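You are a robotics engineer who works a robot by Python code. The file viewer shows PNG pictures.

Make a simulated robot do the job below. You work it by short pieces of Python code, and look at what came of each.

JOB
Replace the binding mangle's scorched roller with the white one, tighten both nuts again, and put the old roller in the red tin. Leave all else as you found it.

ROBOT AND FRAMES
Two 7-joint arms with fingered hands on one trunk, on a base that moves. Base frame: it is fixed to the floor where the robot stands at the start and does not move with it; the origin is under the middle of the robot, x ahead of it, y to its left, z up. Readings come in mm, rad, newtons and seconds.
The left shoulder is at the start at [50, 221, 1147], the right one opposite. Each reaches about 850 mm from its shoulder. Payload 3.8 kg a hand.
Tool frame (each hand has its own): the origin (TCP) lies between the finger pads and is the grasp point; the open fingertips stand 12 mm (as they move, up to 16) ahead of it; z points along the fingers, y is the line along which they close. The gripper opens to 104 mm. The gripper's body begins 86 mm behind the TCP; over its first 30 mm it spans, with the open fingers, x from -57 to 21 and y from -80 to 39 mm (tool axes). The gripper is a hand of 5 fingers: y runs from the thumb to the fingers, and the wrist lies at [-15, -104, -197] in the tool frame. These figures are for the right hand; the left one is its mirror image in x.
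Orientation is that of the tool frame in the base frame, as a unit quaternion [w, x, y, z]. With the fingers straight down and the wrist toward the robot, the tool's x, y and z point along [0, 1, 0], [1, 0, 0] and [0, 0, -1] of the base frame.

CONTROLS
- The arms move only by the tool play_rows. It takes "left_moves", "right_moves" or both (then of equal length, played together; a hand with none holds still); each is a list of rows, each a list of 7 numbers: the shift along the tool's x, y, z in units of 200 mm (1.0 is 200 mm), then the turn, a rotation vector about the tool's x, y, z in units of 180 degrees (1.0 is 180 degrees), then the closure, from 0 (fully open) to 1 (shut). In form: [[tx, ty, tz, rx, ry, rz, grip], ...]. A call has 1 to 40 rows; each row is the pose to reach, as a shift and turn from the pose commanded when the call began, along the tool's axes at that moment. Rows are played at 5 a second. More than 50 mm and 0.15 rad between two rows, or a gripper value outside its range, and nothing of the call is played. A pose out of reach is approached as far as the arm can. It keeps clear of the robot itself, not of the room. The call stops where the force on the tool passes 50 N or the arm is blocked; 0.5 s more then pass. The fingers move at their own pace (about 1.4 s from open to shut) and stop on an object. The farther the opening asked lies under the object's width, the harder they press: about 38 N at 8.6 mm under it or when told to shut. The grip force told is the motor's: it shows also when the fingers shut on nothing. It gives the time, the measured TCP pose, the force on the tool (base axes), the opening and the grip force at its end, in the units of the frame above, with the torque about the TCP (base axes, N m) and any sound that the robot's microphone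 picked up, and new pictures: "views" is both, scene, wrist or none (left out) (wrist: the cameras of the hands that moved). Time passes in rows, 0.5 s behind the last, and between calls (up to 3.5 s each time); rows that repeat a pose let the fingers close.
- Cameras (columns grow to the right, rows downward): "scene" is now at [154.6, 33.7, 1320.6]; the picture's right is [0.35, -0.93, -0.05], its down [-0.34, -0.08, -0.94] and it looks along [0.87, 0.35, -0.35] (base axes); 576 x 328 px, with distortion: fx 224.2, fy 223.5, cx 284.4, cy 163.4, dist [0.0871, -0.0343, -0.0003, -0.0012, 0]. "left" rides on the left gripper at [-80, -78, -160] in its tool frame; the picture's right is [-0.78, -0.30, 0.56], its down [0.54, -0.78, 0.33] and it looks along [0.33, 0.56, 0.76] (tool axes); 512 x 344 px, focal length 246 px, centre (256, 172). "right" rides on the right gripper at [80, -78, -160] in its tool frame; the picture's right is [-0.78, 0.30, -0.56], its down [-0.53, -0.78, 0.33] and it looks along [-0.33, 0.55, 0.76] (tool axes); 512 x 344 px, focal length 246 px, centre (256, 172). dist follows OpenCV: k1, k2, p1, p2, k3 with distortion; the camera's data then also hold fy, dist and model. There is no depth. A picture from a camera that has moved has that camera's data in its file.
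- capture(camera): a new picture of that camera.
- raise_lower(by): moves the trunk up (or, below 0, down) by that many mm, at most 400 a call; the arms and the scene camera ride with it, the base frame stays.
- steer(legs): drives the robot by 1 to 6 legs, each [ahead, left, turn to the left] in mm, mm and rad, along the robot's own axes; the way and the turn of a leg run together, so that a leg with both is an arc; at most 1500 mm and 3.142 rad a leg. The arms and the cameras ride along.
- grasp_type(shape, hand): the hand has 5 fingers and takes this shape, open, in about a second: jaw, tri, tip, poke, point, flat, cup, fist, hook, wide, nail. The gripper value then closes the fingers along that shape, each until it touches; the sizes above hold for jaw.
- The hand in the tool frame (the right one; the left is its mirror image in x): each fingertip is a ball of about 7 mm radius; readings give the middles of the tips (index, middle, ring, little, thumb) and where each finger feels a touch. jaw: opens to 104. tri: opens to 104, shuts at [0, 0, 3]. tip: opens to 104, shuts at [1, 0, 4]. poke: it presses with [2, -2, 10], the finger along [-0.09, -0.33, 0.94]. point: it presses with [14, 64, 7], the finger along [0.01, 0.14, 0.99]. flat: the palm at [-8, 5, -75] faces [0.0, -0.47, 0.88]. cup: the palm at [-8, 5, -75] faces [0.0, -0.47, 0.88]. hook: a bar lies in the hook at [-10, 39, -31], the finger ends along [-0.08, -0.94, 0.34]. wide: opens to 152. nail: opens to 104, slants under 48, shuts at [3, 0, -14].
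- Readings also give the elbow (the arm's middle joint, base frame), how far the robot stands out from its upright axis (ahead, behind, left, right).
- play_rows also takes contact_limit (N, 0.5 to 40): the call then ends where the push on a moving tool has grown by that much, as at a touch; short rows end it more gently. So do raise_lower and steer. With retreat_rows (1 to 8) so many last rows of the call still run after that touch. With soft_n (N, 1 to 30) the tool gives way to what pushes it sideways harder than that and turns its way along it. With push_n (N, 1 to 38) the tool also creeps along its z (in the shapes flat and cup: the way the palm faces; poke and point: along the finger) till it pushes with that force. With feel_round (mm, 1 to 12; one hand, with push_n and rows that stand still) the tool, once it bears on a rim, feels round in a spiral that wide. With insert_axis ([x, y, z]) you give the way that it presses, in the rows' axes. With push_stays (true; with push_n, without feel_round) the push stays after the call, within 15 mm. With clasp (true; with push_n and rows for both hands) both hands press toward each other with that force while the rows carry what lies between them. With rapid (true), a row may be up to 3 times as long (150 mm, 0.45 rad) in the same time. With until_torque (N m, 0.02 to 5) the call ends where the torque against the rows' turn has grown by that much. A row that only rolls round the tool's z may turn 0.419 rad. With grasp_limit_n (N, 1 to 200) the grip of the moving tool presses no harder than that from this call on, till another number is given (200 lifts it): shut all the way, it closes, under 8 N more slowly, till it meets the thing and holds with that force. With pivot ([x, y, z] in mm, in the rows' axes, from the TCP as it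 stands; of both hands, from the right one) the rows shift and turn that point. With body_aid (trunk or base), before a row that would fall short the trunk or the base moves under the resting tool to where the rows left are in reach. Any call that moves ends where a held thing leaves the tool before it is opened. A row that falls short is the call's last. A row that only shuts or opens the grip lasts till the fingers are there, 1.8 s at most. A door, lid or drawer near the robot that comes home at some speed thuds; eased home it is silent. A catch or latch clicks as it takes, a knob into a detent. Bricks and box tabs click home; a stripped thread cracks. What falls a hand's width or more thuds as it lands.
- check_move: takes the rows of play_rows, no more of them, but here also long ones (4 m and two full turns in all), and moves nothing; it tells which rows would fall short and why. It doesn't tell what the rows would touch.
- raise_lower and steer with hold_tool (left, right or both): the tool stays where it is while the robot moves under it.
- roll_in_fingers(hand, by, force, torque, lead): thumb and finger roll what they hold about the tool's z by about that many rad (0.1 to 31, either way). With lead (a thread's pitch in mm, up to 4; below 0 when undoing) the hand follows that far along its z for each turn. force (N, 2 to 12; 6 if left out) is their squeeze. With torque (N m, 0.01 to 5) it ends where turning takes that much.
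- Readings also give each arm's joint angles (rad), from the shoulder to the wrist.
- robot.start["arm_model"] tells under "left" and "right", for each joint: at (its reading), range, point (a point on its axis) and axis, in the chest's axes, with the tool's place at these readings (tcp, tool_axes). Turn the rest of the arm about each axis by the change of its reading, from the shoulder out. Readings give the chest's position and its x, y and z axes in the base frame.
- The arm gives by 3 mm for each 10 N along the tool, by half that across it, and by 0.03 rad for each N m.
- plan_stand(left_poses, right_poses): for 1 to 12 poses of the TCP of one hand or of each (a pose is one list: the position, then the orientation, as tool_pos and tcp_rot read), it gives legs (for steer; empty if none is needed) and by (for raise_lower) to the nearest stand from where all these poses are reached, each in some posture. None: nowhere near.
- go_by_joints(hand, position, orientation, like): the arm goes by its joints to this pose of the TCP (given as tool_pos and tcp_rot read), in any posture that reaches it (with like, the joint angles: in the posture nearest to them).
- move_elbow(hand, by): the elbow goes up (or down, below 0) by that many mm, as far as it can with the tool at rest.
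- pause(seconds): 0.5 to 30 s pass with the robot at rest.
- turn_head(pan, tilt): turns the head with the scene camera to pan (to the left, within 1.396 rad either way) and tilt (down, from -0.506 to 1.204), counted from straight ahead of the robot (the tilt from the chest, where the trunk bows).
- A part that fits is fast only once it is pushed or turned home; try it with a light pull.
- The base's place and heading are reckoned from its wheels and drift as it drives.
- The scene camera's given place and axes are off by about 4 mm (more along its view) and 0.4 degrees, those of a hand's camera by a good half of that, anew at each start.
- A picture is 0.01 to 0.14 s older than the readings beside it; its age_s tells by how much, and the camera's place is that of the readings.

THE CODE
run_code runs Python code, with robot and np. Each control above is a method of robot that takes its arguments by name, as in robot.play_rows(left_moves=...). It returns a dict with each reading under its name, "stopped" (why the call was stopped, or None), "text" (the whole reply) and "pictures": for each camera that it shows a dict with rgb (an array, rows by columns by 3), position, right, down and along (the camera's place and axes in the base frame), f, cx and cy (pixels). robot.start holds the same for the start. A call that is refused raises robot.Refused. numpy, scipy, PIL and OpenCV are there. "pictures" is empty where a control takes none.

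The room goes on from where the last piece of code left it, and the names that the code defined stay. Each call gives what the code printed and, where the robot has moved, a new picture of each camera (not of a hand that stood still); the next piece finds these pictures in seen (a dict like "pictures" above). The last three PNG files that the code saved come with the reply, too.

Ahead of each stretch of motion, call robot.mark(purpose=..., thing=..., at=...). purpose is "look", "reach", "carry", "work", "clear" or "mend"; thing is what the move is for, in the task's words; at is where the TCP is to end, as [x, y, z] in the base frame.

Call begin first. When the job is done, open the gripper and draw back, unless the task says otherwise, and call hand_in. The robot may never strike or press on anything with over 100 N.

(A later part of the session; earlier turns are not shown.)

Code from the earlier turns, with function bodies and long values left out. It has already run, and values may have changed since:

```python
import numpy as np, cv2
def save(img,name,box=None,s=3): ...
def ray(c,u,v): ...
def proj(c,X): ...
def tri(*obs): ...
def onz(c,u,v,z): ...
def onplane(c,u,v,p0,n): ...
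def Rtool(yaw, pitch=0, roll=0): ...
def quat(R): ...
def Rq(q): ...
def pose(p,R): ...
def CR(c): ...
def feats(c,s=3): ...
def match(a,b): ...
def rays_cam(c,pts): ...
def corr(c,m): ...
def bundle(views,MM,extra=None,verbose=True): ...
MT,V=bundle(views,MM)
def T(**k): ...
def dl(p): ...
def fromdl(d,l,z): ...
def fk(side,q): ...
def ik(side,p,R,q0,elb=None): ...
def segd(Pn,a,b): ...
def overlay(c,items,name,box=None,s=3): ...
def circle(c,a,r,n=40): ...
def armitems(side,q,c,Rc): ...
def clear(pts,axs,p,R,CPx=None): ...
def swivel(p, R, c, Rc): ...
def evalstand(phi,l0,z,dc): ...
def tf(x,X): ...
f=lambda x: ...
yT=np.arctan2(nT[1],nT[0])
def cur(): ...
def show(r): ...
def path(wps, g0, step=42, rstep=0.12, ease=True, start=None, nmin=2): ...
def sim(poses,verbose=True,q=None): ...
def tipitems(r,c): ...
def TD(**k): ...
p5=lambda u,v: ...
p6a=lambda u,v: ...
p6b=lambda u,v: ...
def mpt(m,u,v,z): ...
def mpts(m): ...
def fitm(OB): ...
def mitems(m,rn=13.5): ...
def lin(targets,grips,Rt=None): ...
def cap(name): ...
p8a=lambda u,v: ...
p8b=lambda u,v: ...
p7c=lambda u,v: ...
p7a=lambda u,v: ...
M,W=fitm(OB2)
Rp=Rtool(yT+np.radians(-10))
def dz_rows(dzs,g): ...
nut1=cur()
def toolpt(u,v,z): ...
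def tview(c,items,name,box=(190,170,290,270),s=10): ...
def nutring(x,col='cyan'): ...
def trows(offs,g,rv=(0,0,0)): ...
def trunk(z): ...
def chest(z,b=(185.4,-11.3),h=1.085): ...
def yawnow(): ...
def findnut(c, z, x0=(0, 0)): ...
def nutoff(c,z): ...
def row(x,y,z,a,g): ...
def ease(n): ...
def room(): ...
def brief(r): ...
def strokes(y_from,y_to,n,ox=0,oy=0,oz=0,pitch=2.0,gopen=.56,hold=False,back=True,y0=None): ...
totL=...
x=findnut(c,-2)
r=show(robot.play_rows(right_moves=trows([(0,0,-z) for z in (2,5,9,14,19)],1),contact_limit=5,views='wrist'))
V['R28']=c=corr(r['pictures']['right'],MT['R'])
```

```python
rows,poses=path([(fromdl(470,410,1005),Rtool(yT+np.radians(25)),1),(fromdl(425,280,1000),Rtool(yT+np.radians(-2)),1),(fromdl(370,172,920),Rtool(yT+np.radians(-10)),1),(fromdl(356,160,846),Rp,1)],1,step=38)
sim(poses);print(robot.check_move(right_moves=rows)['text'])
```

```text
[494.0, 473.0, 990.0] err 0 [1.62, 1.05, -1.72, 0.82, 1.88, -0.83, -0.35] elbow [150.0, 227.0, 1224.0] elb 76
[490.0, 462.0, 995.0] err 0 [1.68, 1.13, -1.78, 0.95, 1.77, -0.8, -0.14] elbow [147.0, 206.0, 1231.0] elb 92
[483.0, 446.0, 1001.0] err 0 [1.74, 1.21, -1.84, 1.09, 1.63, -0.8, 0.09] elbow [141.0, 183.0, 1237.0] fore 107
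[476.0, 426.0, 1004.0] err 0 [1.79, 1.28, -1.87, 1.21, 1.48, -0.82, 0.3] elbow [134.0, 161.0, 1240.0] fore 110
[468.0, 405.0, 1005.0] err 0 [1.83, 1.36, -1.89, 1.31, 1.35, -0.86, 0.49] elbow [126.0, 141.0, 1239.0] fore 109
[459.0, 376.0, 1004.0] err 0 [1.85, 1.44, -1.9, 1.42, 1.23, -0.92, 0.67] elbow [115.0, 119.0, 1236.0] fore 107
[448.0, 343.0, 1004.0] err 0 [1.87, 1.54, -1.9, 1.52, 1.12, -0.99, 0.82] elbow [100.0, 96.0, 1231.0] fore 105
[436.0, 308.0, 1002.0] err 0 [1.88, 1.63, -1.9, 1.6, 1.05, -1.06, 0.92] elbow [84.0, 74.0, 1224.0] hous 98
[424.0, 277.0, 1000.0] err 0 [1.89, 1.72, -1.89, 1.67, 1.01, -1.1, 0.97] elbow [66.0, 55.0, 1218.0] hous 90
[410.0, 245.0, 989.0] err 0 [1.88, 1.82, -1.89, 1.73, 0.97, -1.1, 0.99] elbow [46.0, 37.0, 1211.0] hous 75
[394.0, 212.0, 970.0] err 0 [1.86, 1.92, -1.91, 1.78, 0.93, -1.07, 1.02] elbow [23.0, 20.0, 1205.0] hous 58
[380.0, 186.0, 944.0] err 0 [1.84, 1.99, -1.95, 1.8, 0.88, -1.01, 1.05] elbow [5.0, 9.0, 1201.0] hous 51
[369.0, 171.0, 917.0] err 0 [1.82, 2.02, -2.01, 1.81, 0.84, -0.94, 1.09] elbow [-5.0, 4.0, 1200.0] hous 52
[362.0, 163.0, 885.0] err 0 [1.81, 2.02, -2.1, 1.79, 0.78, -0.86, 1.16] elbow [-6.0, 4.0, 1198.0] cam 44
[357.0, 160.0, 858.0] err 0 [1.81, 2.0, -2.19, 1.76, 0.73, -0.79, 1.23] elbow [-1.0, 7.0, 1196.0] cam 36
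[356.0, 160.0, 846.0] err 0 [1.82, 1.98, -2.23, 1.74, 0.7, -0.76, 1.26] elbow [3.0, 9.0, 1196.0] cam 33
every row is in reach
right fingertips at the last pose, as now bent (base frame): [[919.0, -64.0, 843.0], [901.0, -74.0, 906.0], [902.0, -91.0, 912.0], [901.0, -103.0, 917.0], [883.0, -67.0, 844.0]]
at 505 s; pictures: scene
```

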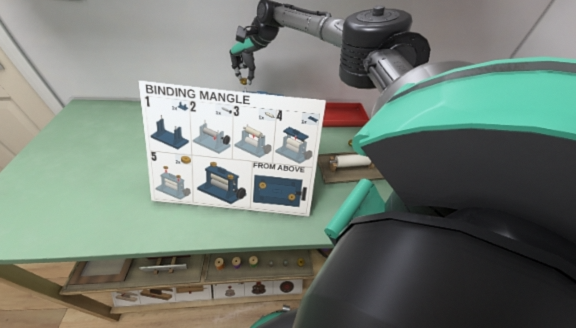

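```python
robot.mark(purpose="carry",thing="far nut, to the table beside the first",at=fromdl(359,148,835).tolist())
rows,poses=path([(fromdl(470,410,1005),Rtool(yT+np.radians(25)),1),(fromdl(425,275,1000),Rtool(yT+np.radians(-2)),1),(fromdl(372,160,920),Rtool(yT+np.radians(-10)),1),(fromdl(359,148,846),Rp,1)],1,step=38)
r=show(robot.play_rows(right_moves=rows,views='wrist'));print(room())
V['R29']=corr(r['pictures']['right'],MT['R'])
if r['stopped'] is None and r['right_gripper_width']>12:
    p,R=cur();h=p[2]-836
    r=show(robot.play_rows(right_moves=dz_rows([-h*.5,-h+2]+[-h+1-k for k in range(9)],1),contact_limit=3,views='wrist'))
    V['R30']=c=corr(r['pictures']['right'],MT['R'])
    tview(c,nutring([-.2,-.6,0]),'a.png',(190,160,320,290),8)
```

```text
t 508.3 stopped None | tcp [910.1, -76.8, 846.8] dl [360.5, 146.7, 846.8] rot(d,l,z) deg [0.1, -0.1, -10.1]
   F [-0.5, -0.3, -0.6] M [-0.02, 0.02, -0.01] w 21.6 gf 10.1 q [1.869, 2.019, -2.236, 1.714, 0.733, -0.764, 1.176] elbow [-5.4, 3.6, 1186.9]
    right_fingertips: [[1.7, 14.7, 3.7], [-7.8, -2.8, -59.1], [-25.2, -4.3, -64.8], [-37.5, -6.0, -69.5], [0.0, -20.8, 2.7]]
    right_touch: [[2.2, 11.3, 4.1], -, -, -, [0.7, -16.5, 2.4]]
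    right joints allow a turn about the tool's z of: [2.443, -0.349]
('cam', 42)
t 510.7 stopped stopped in row 9 (right hand): the force on the tool changed by as much as was asked; the commanded pose now lies on the row's line, as far along as the tool got | tcp [910.1, -76.5, 834.2] dl [360.6, 147.0, 834.2] rot(d,l,z) deg [0.1, -0.1, -10.1]
   F [0.9, -0.2, 2.1] M [-0.01, -0.03, -0.01] w 21.9 gf 10.0 q [1.873, 1.997, -2.283, 1.691, 0.707, -0.731, 1.223] elbow [-2.4, 10.5, 1185.7]
    right_fingertips: [[1.7, 14.7, 3.7], [-7.8, -2.8, -59.1], [-25.2, -4.3, -64.8], [-37.5, -6.0, -69.5], [0.0, -20.8, 2.7]]
    right_touch: [[2.0, 11.8, 4.6], -, -, -, [1.1, -16.4, 2.8]]
    right joints allow a turn about the tool's z of: [2.443, -0.349]
    stopped in row 9 (right hand): the force on the tool changed by as much as was asked; the commanded pose now lies on the row's line, as far along as the tool got
at 511 s; pictures: scene, right, a.png
```

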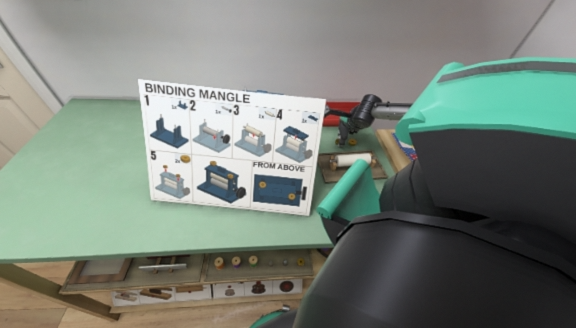

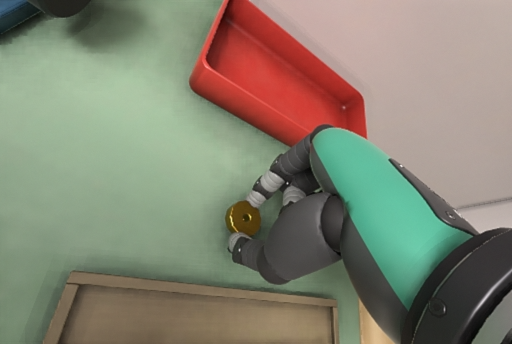

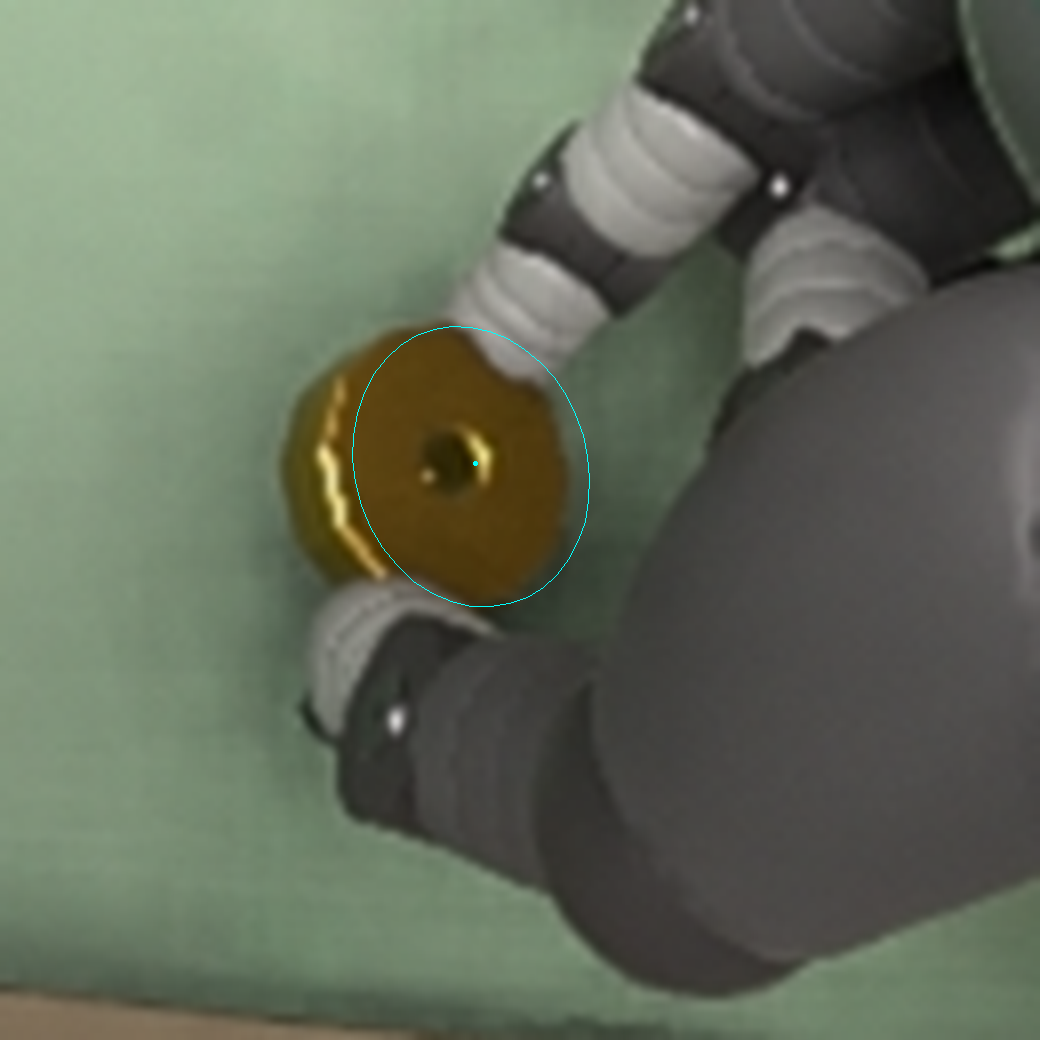

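```python
nut2=cur();p,R=cur()
robot.mark(purpose="clear",thing="far nut",at=(p+[0,0,25]).tolist())
r=show(robot.play_rows(right_moves=lin([p,p+[0,0,5],p+[0,0,24]],[.62,.62,.6]),views='wrist'))
V['R31']=corr(r['pictures']['right'],MT['R'])
yM=yT+np.radians(M['yaw']);RM=Rtool(yM)
robot.mark(purpose="reach",thing="top plate, by its rib",at=fromdl(467.5,420,951).tolist())
rows,poses=path([(fromdl(378,165,935),Rp,.5),(fromdl(430,300,1002),RM,.3),(fromdl(467.5,420,992),RM,.1)],.6,step=42)
print(robot.check_move(right_moves=rows)['text'][:60])
r=show(robot.play_rows(right_moves=rows));print(room())
r=show(robot.grasp_type(shape='tri',hand='right'))
c=cap('R32')
overlay(c,mitems(M)[4:],'a.png',(120,110,360,330),5)
```

```text
t 512.8 stopped None | tcp [909.4, -77.4, 858.4] dl [359.7, 146.3, 858.4] rot(d,l,z) deg [0.0, 0.0, -10.1]
   F [0.5, 0.1, -0.1] M [-0.01, 0.02, 0.04] w 41.2 gf 0.1 q [1.84, 2.037, -2.18, 1.74, 0.756, -0.787, 1.154] elbow [-8.1, 1.3, 1189.4]
    right_fingertips: [[0.2, 28.1, 3.6], [-9.3, -4.7, -47.5], [-25.5, -7.2, -55.0], [-37.1, -7.9, -62.0], [-0.4, -28.5, 3.6]]
    right joints allow a turn about the tool's z of: [2.618, -0.349]
every row is in reach
right fingertips at the last pose, as 
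t 515.6 stopped None | tcp [944.3, 215.9, 990.6] dl [466.6, 421.6, 990.6] rot(d,l,z) deg [-0.3, 0.0, -7.9]
   F [0.5, -0.1, 0.9] M [0.0, 0.01, 0.0] w 95.3 gf 0.1 q [1.775, 1.206, -1.892, 1.302, 1.052, -1.134, 1.246] elbow [138.2, 180.7, 1242.6]
    right_fingertips: [[-0.1, 53.1, 3.8], [-9.1, -4.3, -47.0], [-25.5, -7.2, -55.0], [-37.1, -7.9, -62.0], [-0.3, -54.4, 2.7]]
    right joints allow a turn about the tool's z of: [1.047, -1.571]
('hous', 96)
t 516.5 stopped None | tcp [944.6, 215.9, 990.7] dl [466.8, 421.5, 990.7] rot(d,l,z) deg [-0.2, 0.0, -7.9]
   F [0.2, -0.2, -0.2] M [0.0, -0.03, 0.02] w 94.5 gf 0.2 q [1.775, 1.206, -1.892, 1.304, 1.052, -1.134, 1.244] elbow [138.2, 180.7, 1242.6]
    right_fingertips: [[6.5, 54.9, 4.2], [-8.5, 54.3, 4.0], [-25.5, -7.2, -55.0], [-37.1, -7.9, -62.0], [-0.5, -59.5, 0.0]]
at 517 s; pictures: scene, right, a.png
```

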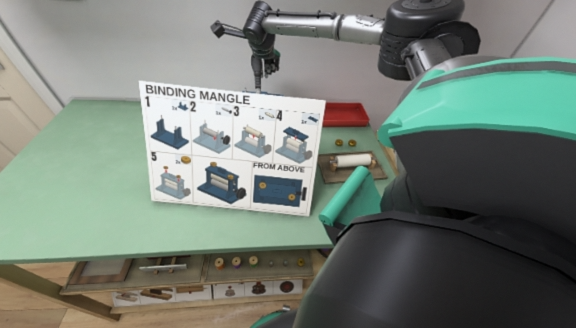

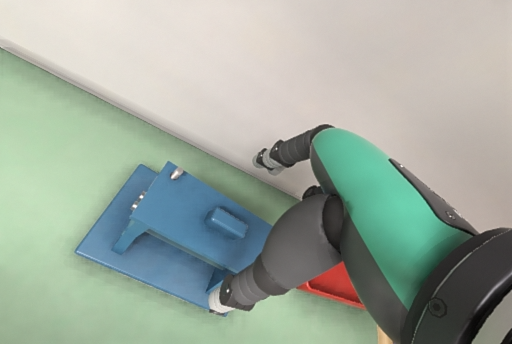

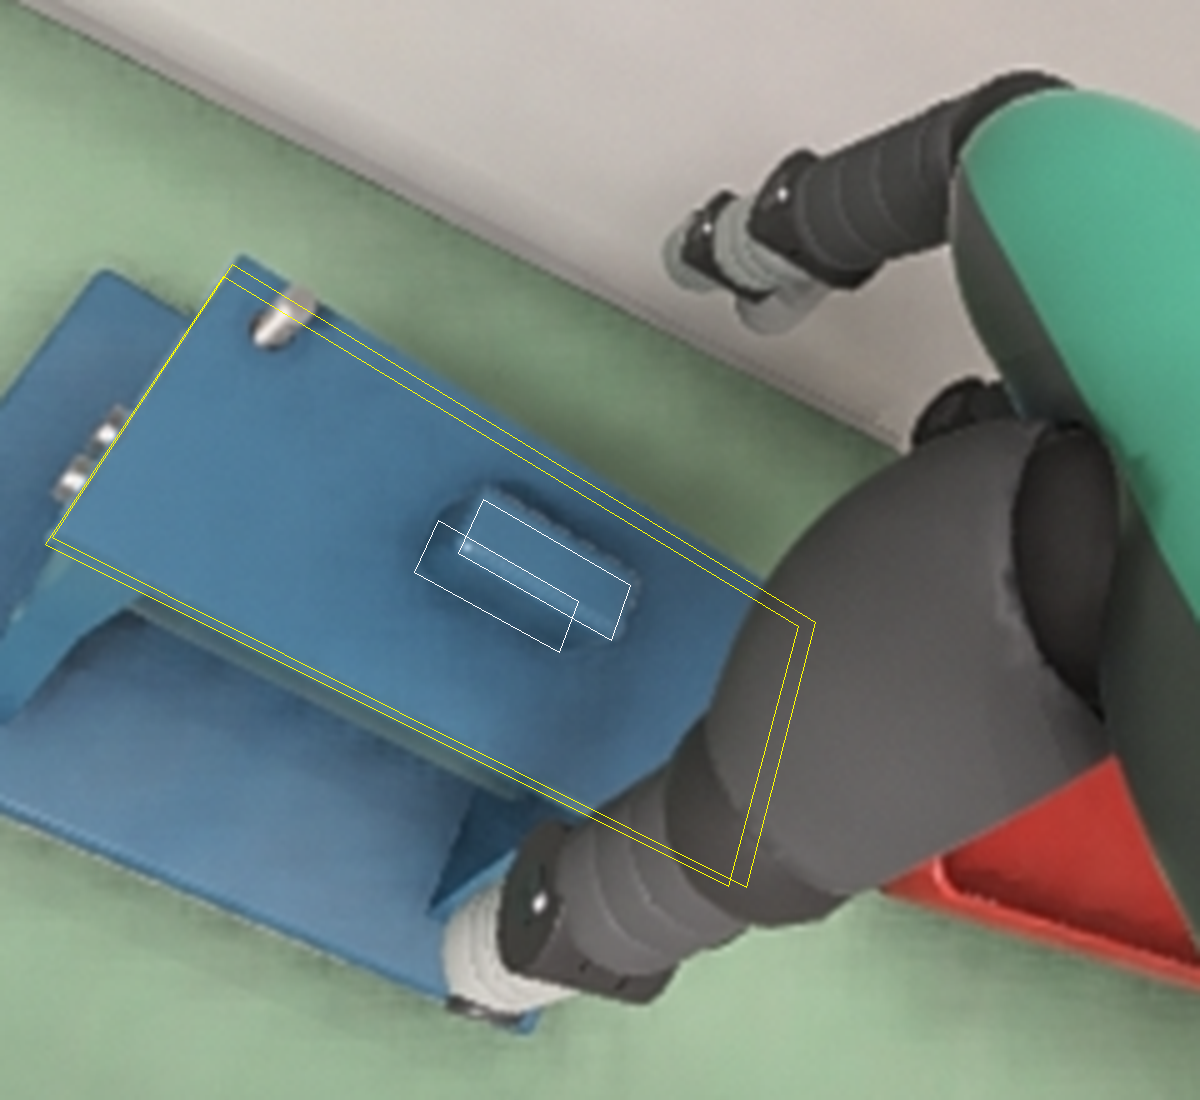

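```python
x=toolpt(230.7,222.7,33.7);print(x)
for nm,px in dict(FL=(466,546),FR=(620,641),BL=(487,487),BR=(641,580)).items(): print(nm,toolpt(120+px[0]/5,110+px[1]/5,33.7))
for nm,px in dict(pBL=(241,254),pFL=(50,540),edge=(762,575),fedge=(585,812),hole=(271,332)).items(): print(nm,toolpt(120+px[0]/5,110+px[1]/5,52.5))
ox,oy=x[0]+.6,x[1]+.5
rows=trows([(ox*.4,oy*.4,4),(ox,oy,12),(ox,oy,22),(ox,oy,31),(ox,oy,37),(ox,oy,39.5),(ox,oy,39.5)],[.2,.35,.5,.62,.72,.76,.76])
r=show(robot.play_rows(right_moves=rows,views='wrist'))
V['R33']=c=corr(r['pictures']['right'],MT['R'])
tview(c,[],'a.png',(150,130,330,310),6)
```

```text
[-1.   2.3 33.7]
FL [15.1 -2.8 33.7]
FR [-18.4  -4.1  33.7]
BL [16.   8.4 33.7]
BR [-18.3   7.9  33.7]
pBL [70.9 31.5 52.5]
pFL [ 71.2 -27.7  52.5]
edge [-54.8  31.3  52.5]
fedge [-32.6 -28.5  52.5]
hole [59.2 21.3 52.5]
t 520.5 stopped None | tcp [947.9, 214.3, 950.8] dl [469.6, 419.2, 950.8] rot(d,l,z) deg [-0.2, 0.0, -7.9]
   F [0.1, 0.0, -0.2] M [0.04, -0.01, 0.0] w 23.7 gf 0.0 q [1.689, 1.182, -1.901, 1.26, 1.037, -1.052, 1.288] elbow [144.6, 189.9, 1227.7]
    right_fingertips: [[9.1, 19.3, 4.1], [-9.4, 18.7, 4.7], [-25.5, -7.2, -55.0], [-36.5, -7.9, -62.2], [-0.2, -20.0, 3.2]]
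    right joints allow a turn about the tool's z of: [1.047, -1.571]
at 520 s; pictures: scene, right, a.png
```

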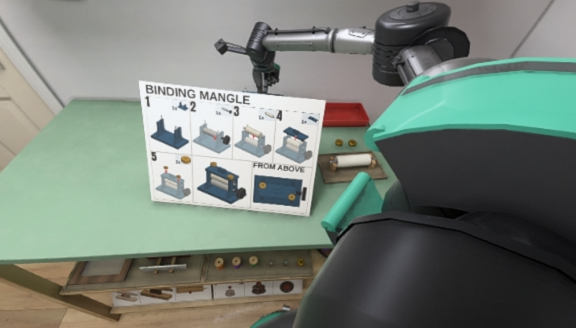

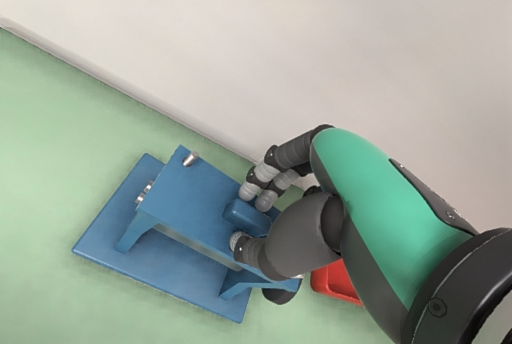

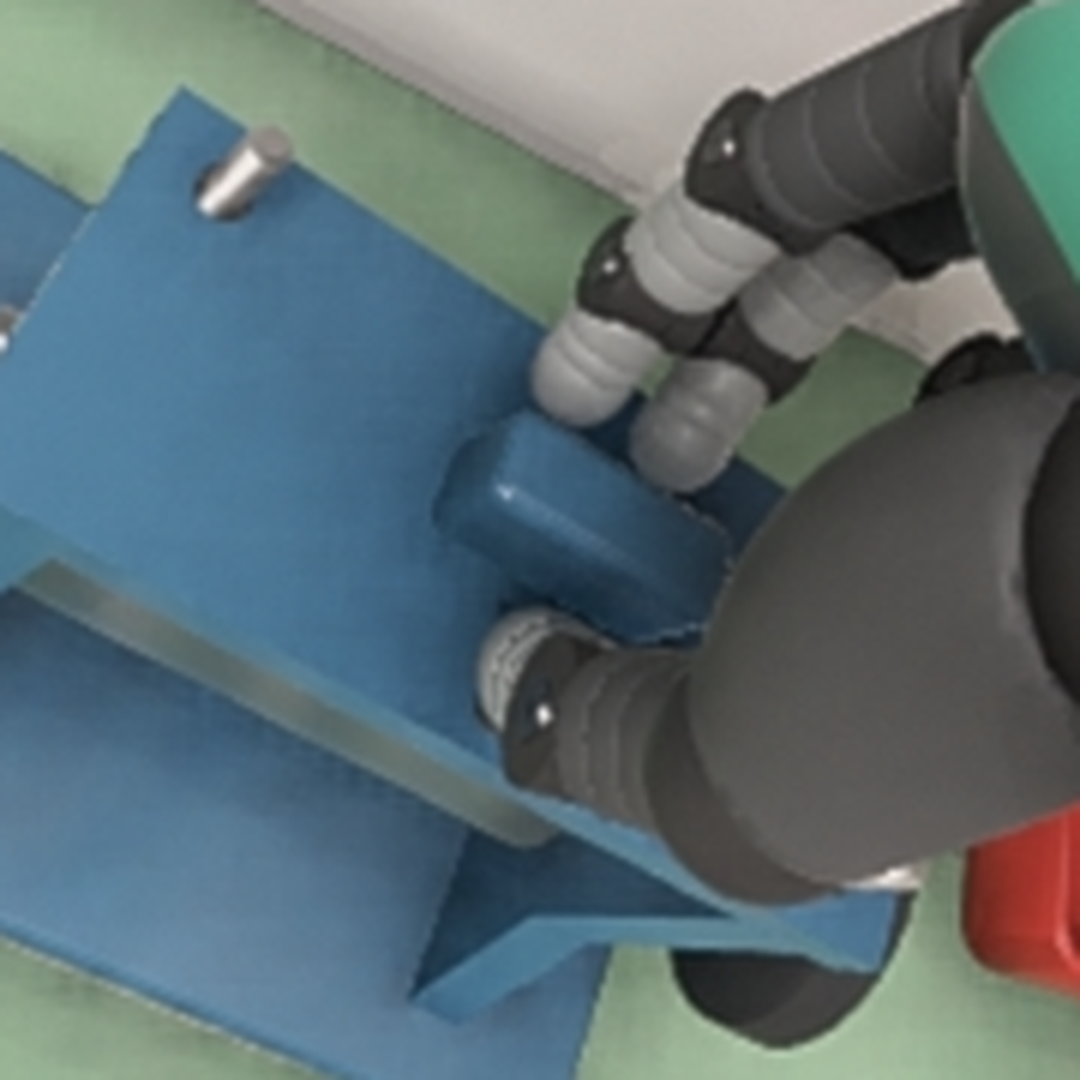

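```python
r=show(robot.play_rows(right_moves=trows([(0,0,0)]*3,1),grasp_limit_n=16,views='wrist'))
V['R34']=c=corr(r['pictures']['right'],MT['R']);plate_seat=cur()
tview(c,[],'a.png',(120,130,330,320),6)
```

```text
t 522.0 stopped None | tcp [947.8, 214.3, 950.4] dl [469.5, 419.2, 950.4] rot(d,l,z) deg [-0.3, -0.0, -8.1]
   F [-0.2, 0.5, 0.1] M [0.02, -0.03, -0.06] w 9.3 gf 15.9 q [1.688, 1.18, -1.901, 1.26, 1.035, -1.051, 1.29] elbow [144.6, 189.9, 1227.7]
    right_mean force: [-0.22, -0.06, 0.1]
    right_fingertips: [[8.9, 10.7, 5.0], [-9.8, 10.9, 2.9], [-25.6, -6.5, -59.9], [-36.1, -7.2, -65.9], [0.1, -12.8, 2.7]]
    right_touch: [[9.4, 6.2, 3.8], [-8.4, 5.7, 3.4], -, -, [-0.7, -8.9, 2.3]]
    right joints allow a turn about the tool's z of: [1.047, -1.571]
at 522 s; pictures: scene, right, a.png
```

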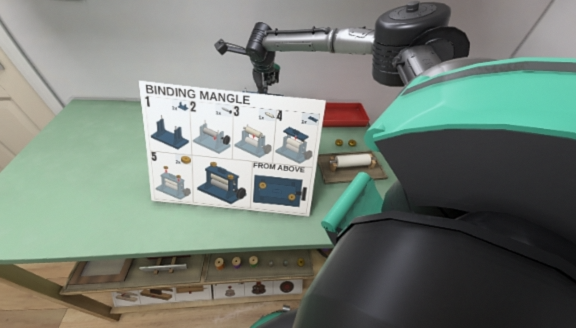

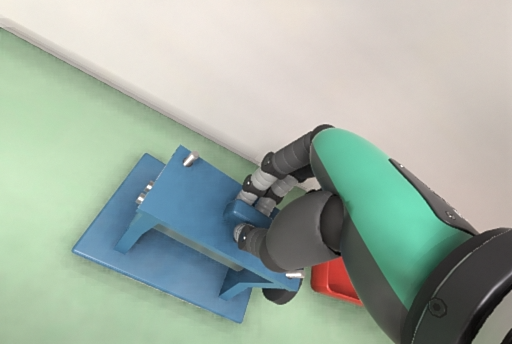

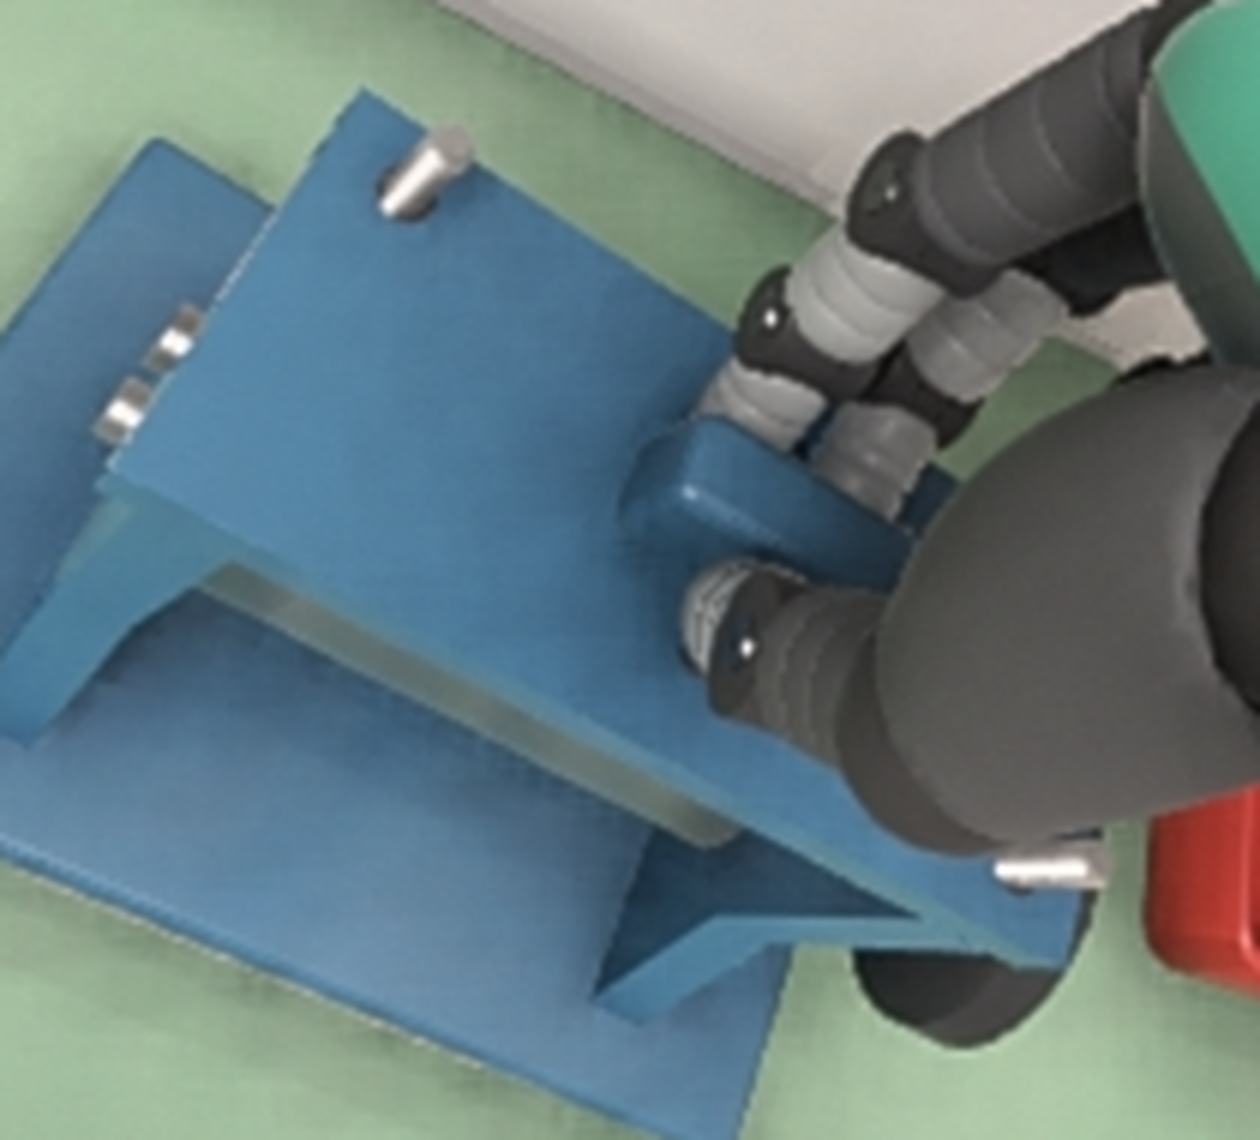

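```python
robot.mark(purpose="carry",thing="top plate, off its studs and to the table",at=fromdl(417,135,845).tolist())
r=show(robot.play_rows(right_moves=trows([(0,0,-z) for z in (2,6,11,16,21,26,31,35)],1),contact_limit=12,views='wrist'))
V['R35']=c=corr(r['pictures']['right'],MT['R']);plate_up=cur()
tview(c,[],'a.png',(70,130,330,340),5.5)
```

```text
t 523.9 stopped None | tcp [948.3, 215.7, 986.5] dl [470.4, 420.4, 986.5] rot(d,l,z) deg [-0.2, 0.0, -8.1]
   F [0.3, -0.5, -2.7] M [0.02, 0.01, -0.05] w 8.7 gf 15.7 q [1.785, 1.199, -1.92, 1.288, 1.063, -1.114, 1.244] elbow [140.7, 185.1, 1240.6]
    right_fingertips: [[8.9, 10.7, 5.0], [-9.5, 10.7, 3.0], [-25.2, -3.6, -66.2], [-37.0, -4.8, -71.0], [-0.2, -11.8, 2.5]]
    right_touch: [[8.4, 7.6, 4.0], [-10.4, 6.9, 3.3], -, -, [0.5, -6.8, 3.0]]
    right joints allow a turn about the tool's z of: [1.047, -1.571]
at 524 s; pictures: scene, right, a.png
```

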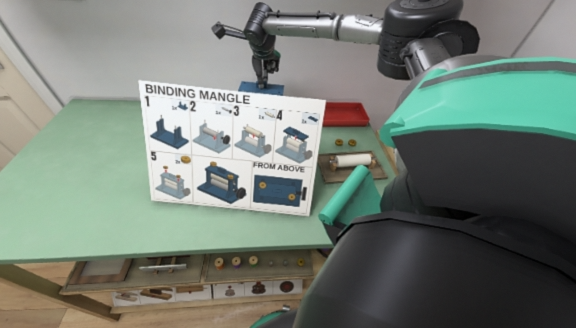

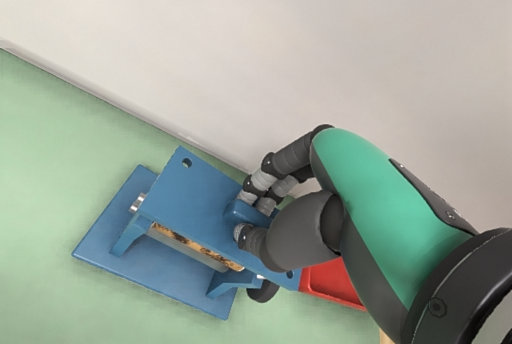

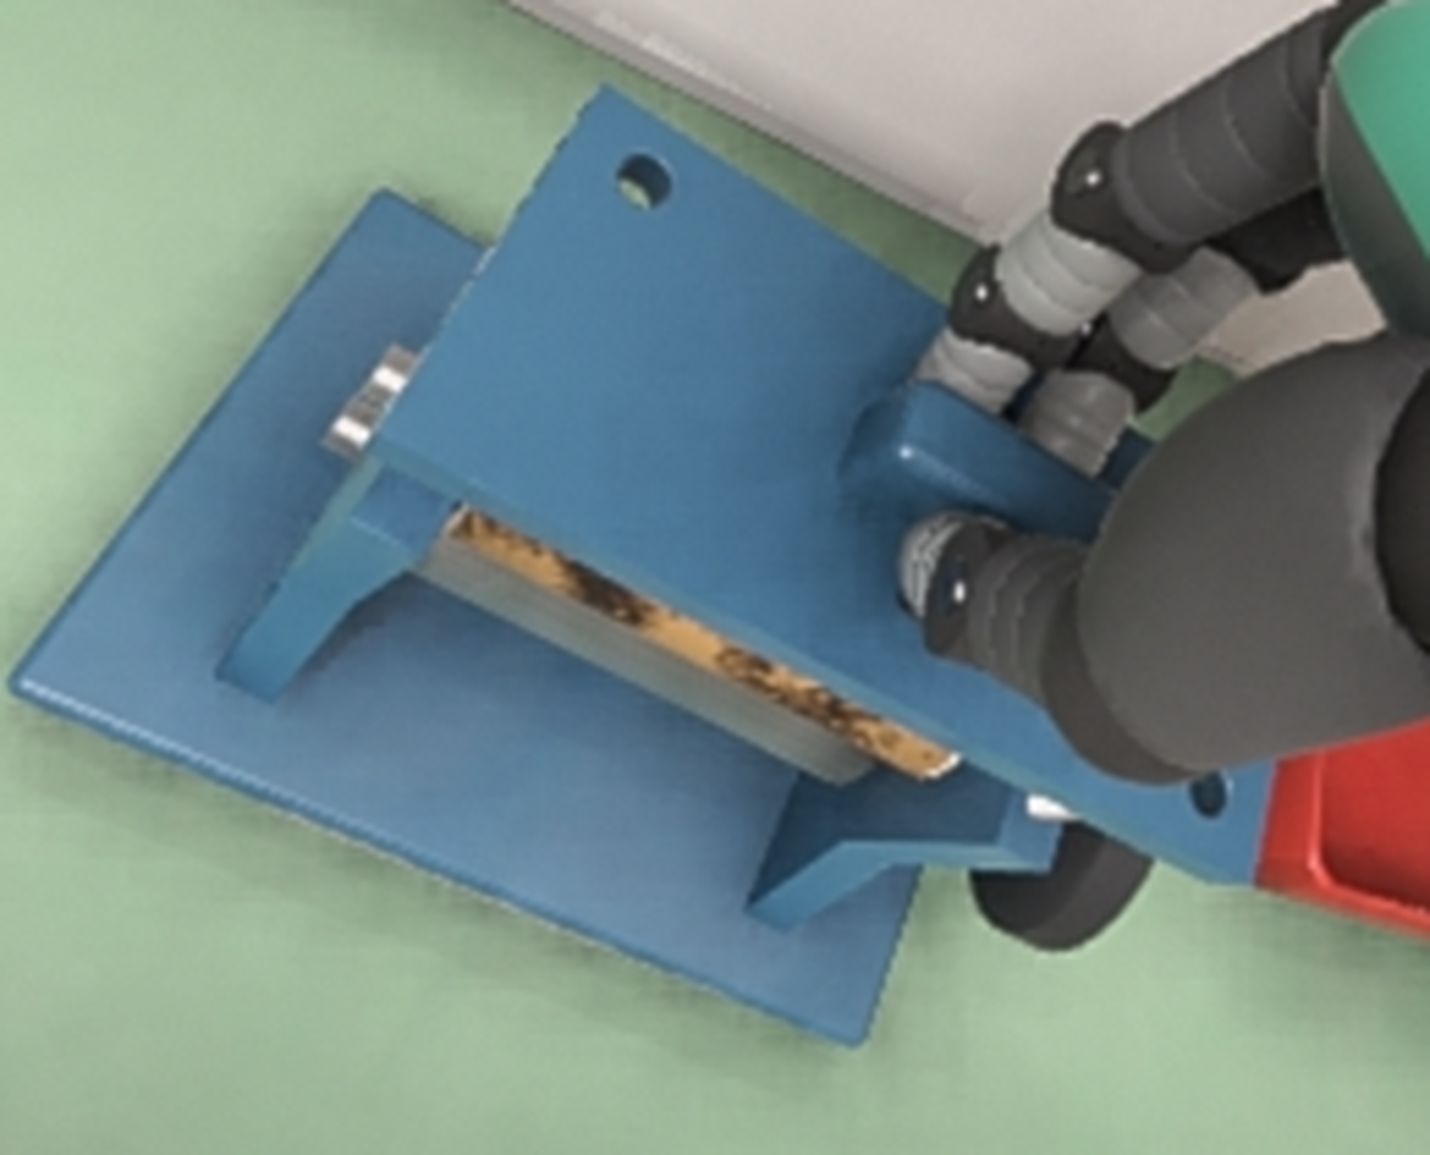

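```python
save(seen['scene']['rgb'],'b.png',(220,50,310,110),12)
Rk=Rtool(yT+np.radians(0))
p,R=cur()
rows,poses=path([(p+[0,0,20],R,1),(fromdl(440,270,1008),Rtool(yT+np.radians(-4)),1),(fromdl(415,140,945),Rk,1),(fromdl(413,130,885),Rk,1)],1,step=38)
sim(poses[::2]);print(robot.check_move(right_moves=rows)['text'][:60])
```

```text
[470.0, 420.0, 1004.0] err 0 [1.81, 1.2, -1.91, 1.29, 1.07, -1.15, 1.22] elbow [141.0, 184.0, 1244.0] hous 106
[465.0, 392.0, 1008.0] err 0 [1.84, 1.3, -1.91, 1.37, 1.06, -1.15, 1.19] elbow [132.0, 156.0, 1242.0] fore 108
[449.0, 316.0, 1008.0] err 0 [1.89, 1.55, -1.9, 1.53, 1.03, -1.13, 1.06] elbow [98.0, 93.0, 1230.0] fore 107
[436.0, 248.0, 1006.0] err 0 [1.92, 1.75, -1.88, 1.61, 1.03, -1.09, 0.89] elbow [61.0, 50.0, 1215.0] hous 106
[423.0, 182.0, 983.0] err 0 [1.91, 1.91, -1.89, 1.62, 1.07, -0.99, 0.71] elbow [25.0, 22.0, 1202.0] hous 108
[415.0, 140.0, 946.0] err 0 [1.89, 1.98, -1.96, 1.57, 1.11, -0.85, 0.61] elbow [6.0, 11.0, 1196.0] cam 101
[413.0, 130.0, 896.0] err 0 [1.88, 1.96, -2.1, 1.51, 1.1, -0.7, 0.65] elbow [12.0, 14.0, 1195.0] cam 96
every row is in reach
right fingertips at the last pose, as
at 524 s; pictures: scene, b.png
```

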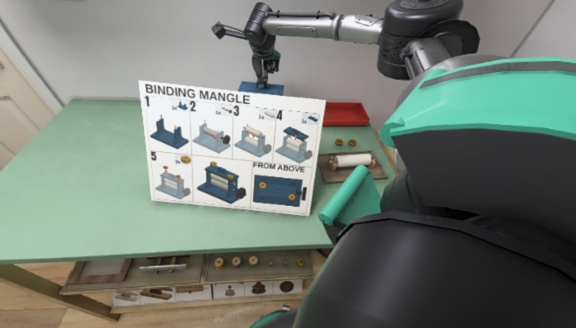

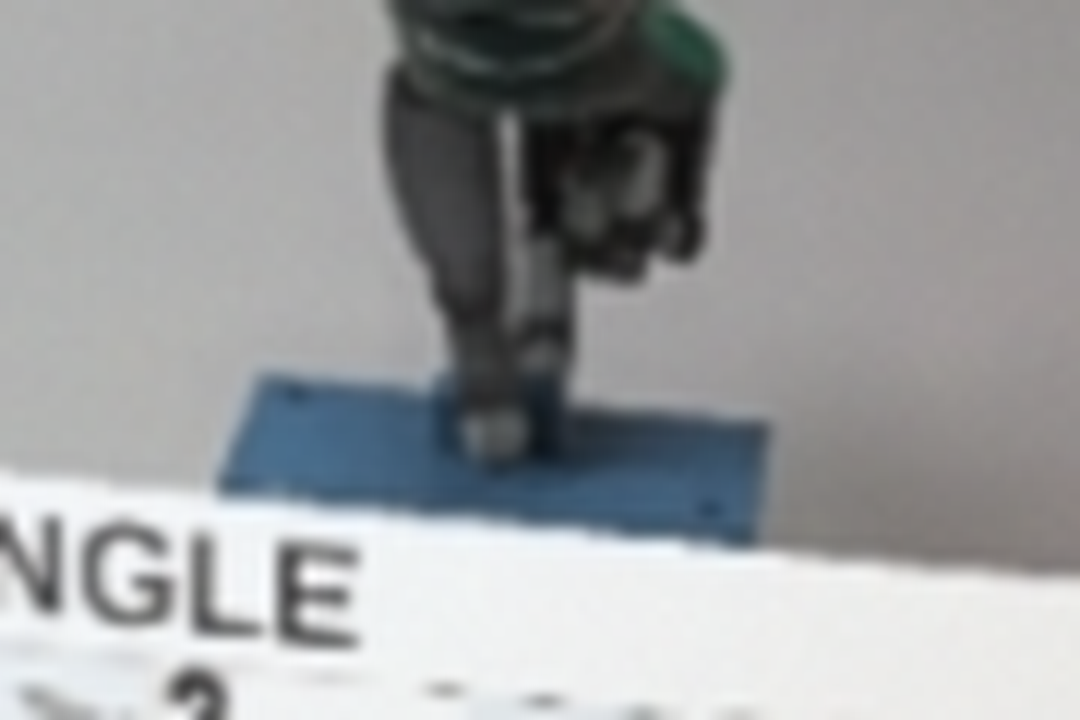

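```python
r=show(robot.play_rows(right_moves=rows,views='both'));print(room())
V['R36']=c=corr(r['pictures']['right'],MT['R'])
p,R=cur()
foot=[p+R@[x,y,0] for x,y in((72,29),(72,-30),(-72,-30),(-72,29),(72,29))];foot=[np.r_[f[:2],821.5] for f in foot]
overlay(c,[(foot,'yellow','line')]+[(circle(np.r_[n[0][:2],834],[0,0,1],13.5),'cyan','line') for n in (nut1,nut2)],'a.png',(100,40,400,340),4.5)
save(r['pictures']['scene']['rgb'],'b.png',(290,70,410,190),9)
```

```text
t 527.2 stopped None | tcp [965.4, -81.1, 884.2] dl [413.0, 128.7, 884.2] rot(d,l,z) deg [0.0, -0.3, -0.3]
   F [0.1, 0.2, -2.6] M [0.01, 0.01, -0.04] w 8.8 gf 15.7 q [1.888, 1.95, -2.138, 1.494, 1.091, -0.672, 0.668] elbow [15.1, 17.6, 1192.7]
    right_fingertips: [[8.9, 10.7, 5.0], [-9.5, 10.7, 3.0], [-25.2, -3.6, -66.2], [-37.0, -4.8, -71.0], [-0.2, -11.8, 2.5]]
    right_touch: [[8.7, 6.7, 4.5], [-9.7, 7.0, 3.4], -, -, [-0.3, -7.7, 2.9]]
    right joints allow a turn about the tool's z of: [2.094, -1.047]
('cam', 95)
at 527 s; pictures: scene, right, a.png, b.png
```

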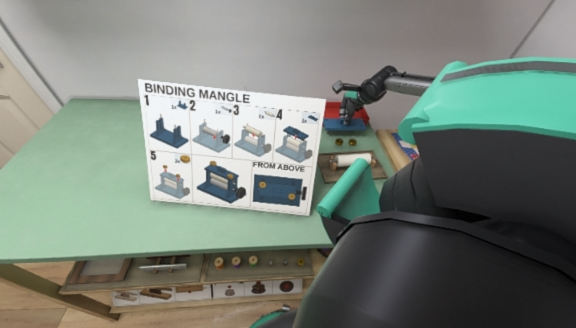

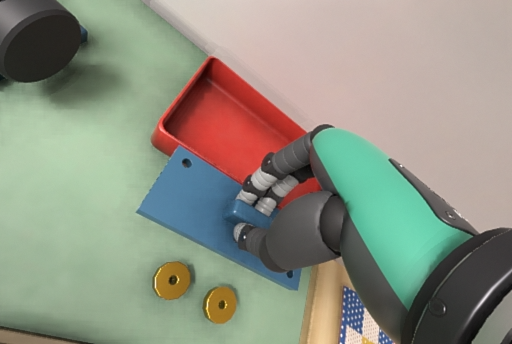

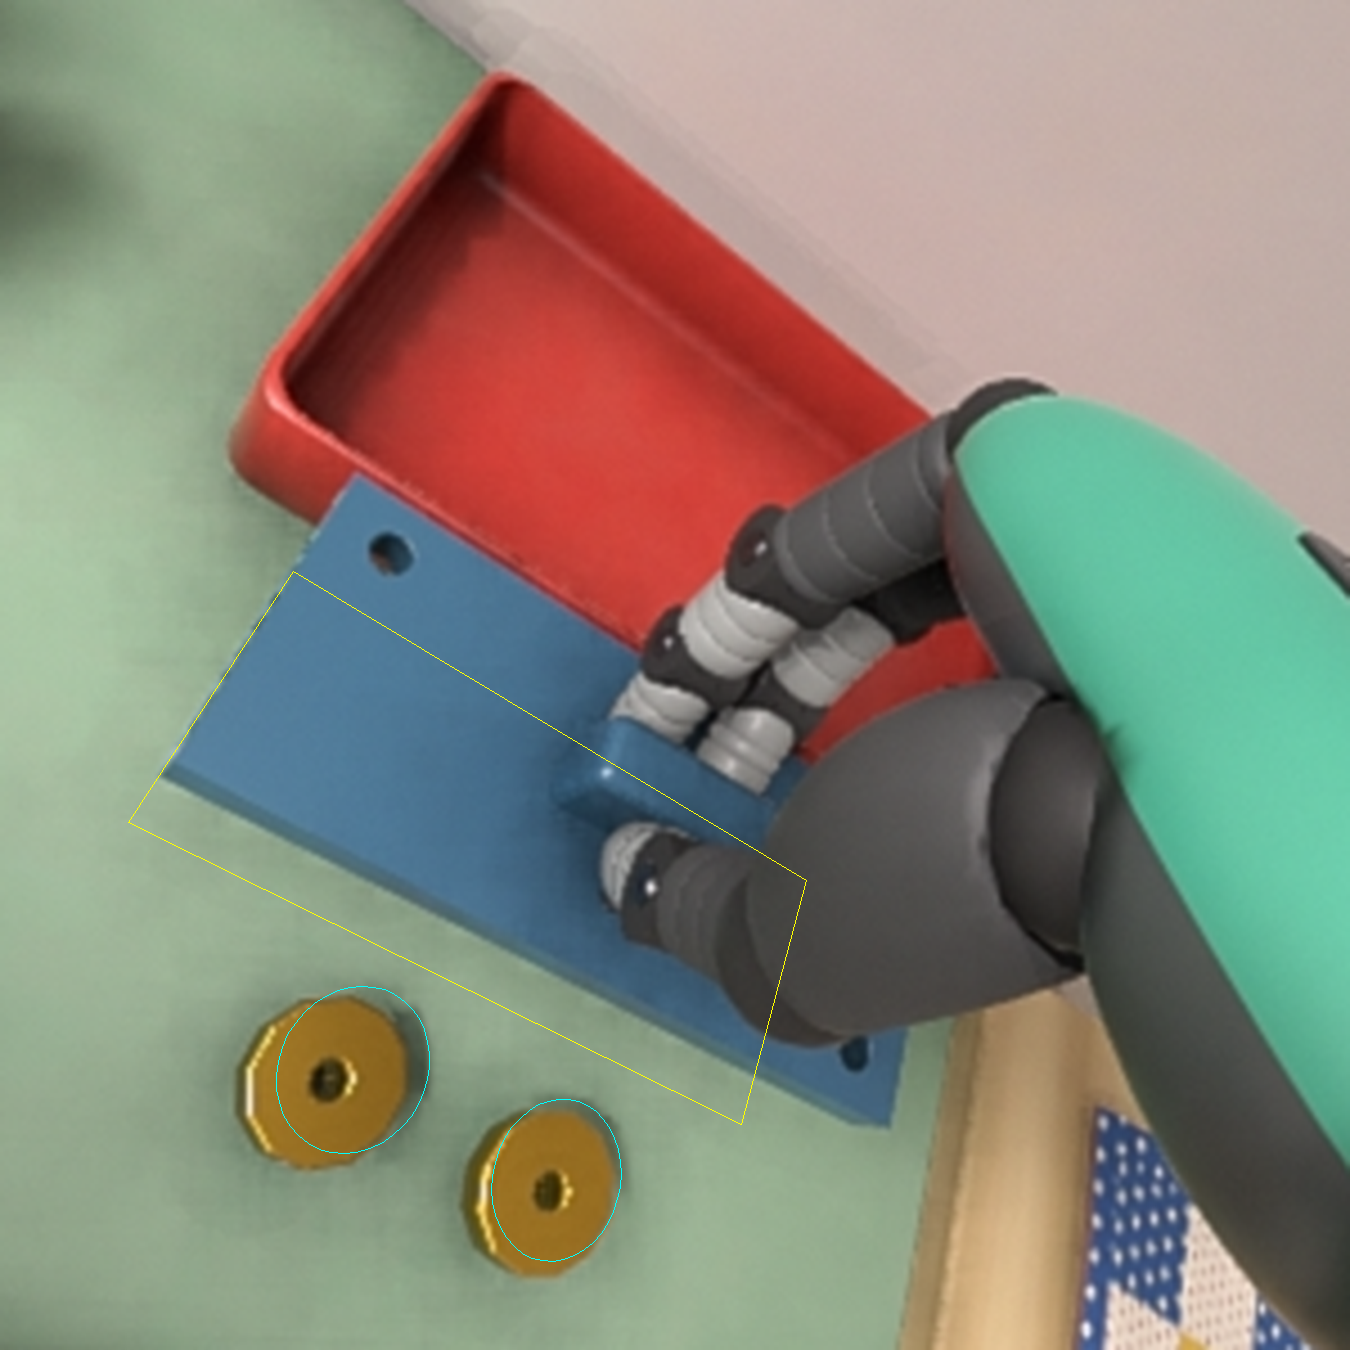

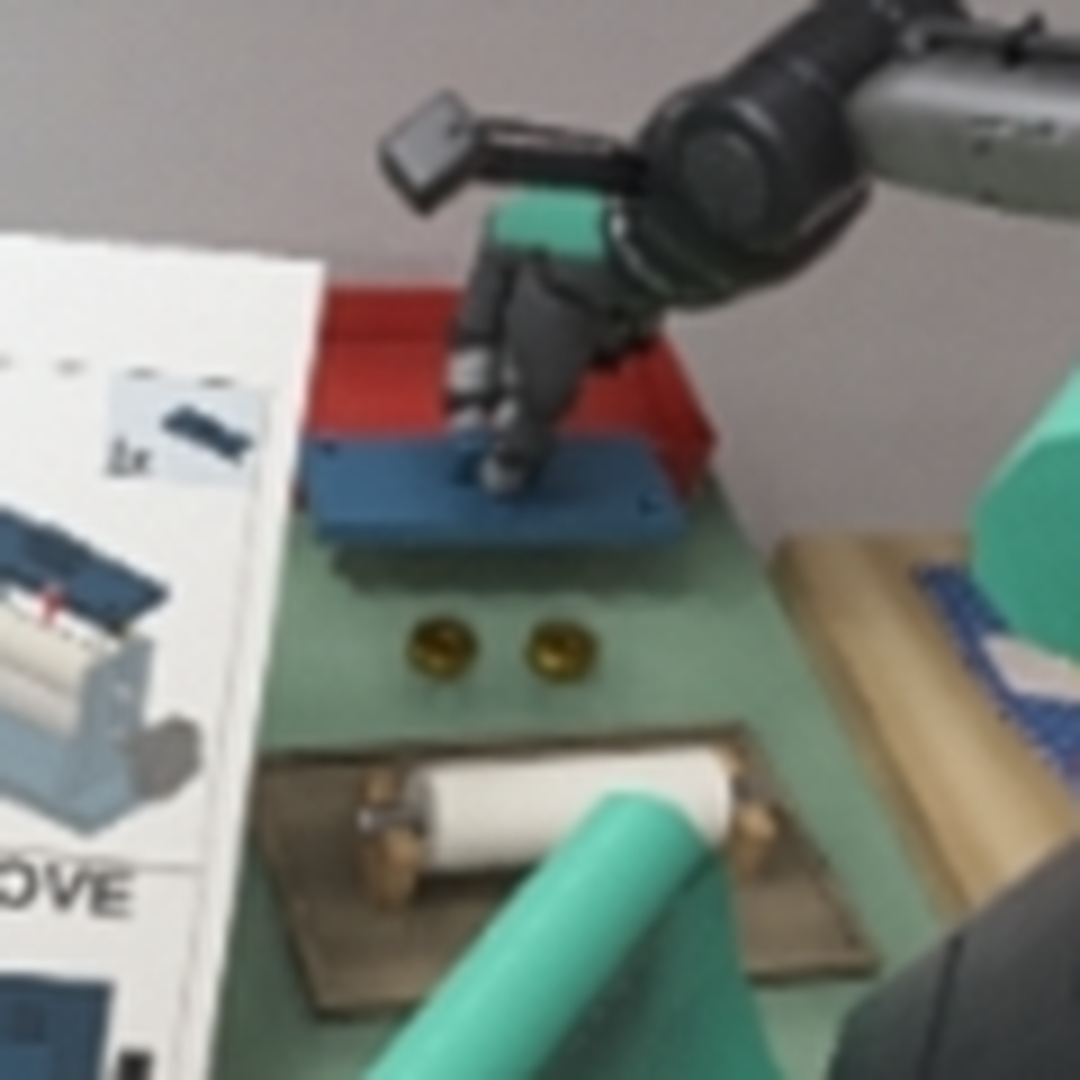

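```python
r=show(robot.play_rows(right_moves=trows([(0,-1,z) for z in (5,10,15,20,25,30,34,37,39,40,41,42,43,44,45,46,47,48,49)],1),contact_limit=4.5,views='wrist'))
V['R37']=c=corr(r['pictures']['right'],MT['R']);plate_park=cur()
tview(c,[],'a.png',(70,110,330,340),5)
```

```text
t 528.9 stopped stopped in row 6 (right hand): the force on the tool changed by as much as was asked; the commanded pose now lies on the row's line, as far along as the tool got | tcp [965.4, -82.0, 863.9] dl [412.8, 127.9, 863.9] rot(d,l,z) deg [-0.1, -0.1, -0.3]
   F [-1.0, -0.9, -1.9] M [0.0, 0.0, -0.01] w 8.8 gf 16.1 q [1.876, 1.918, -2.201, 1.464, 1.082, -0.606, 0.714] elbow [20.4, 20.4, 1193.6]
    right_fingertips: [[8.9, 10.7, 5.0], [-9.5, 10.7, 3.0], [-25.2, -3.6, -66.2], [-37.0, -4.8, -71.0], [-0.2, -11.8, 2.5]]
    right_touch: [[8.7, 7.1, 4.3], [-9.5, 7.4, 3.0], -, -, [-0.4, -6.4, 3.2]]
    right joints allow a turn about the tool's z of: [2.094, -0.175]
    stopped in row 6 (right hand): the force on the tool changed by as much as was asked; the commanded pose now lies on the row's line, as far along as the tool got
at 529 s; pictures: scene, right, a.png
```

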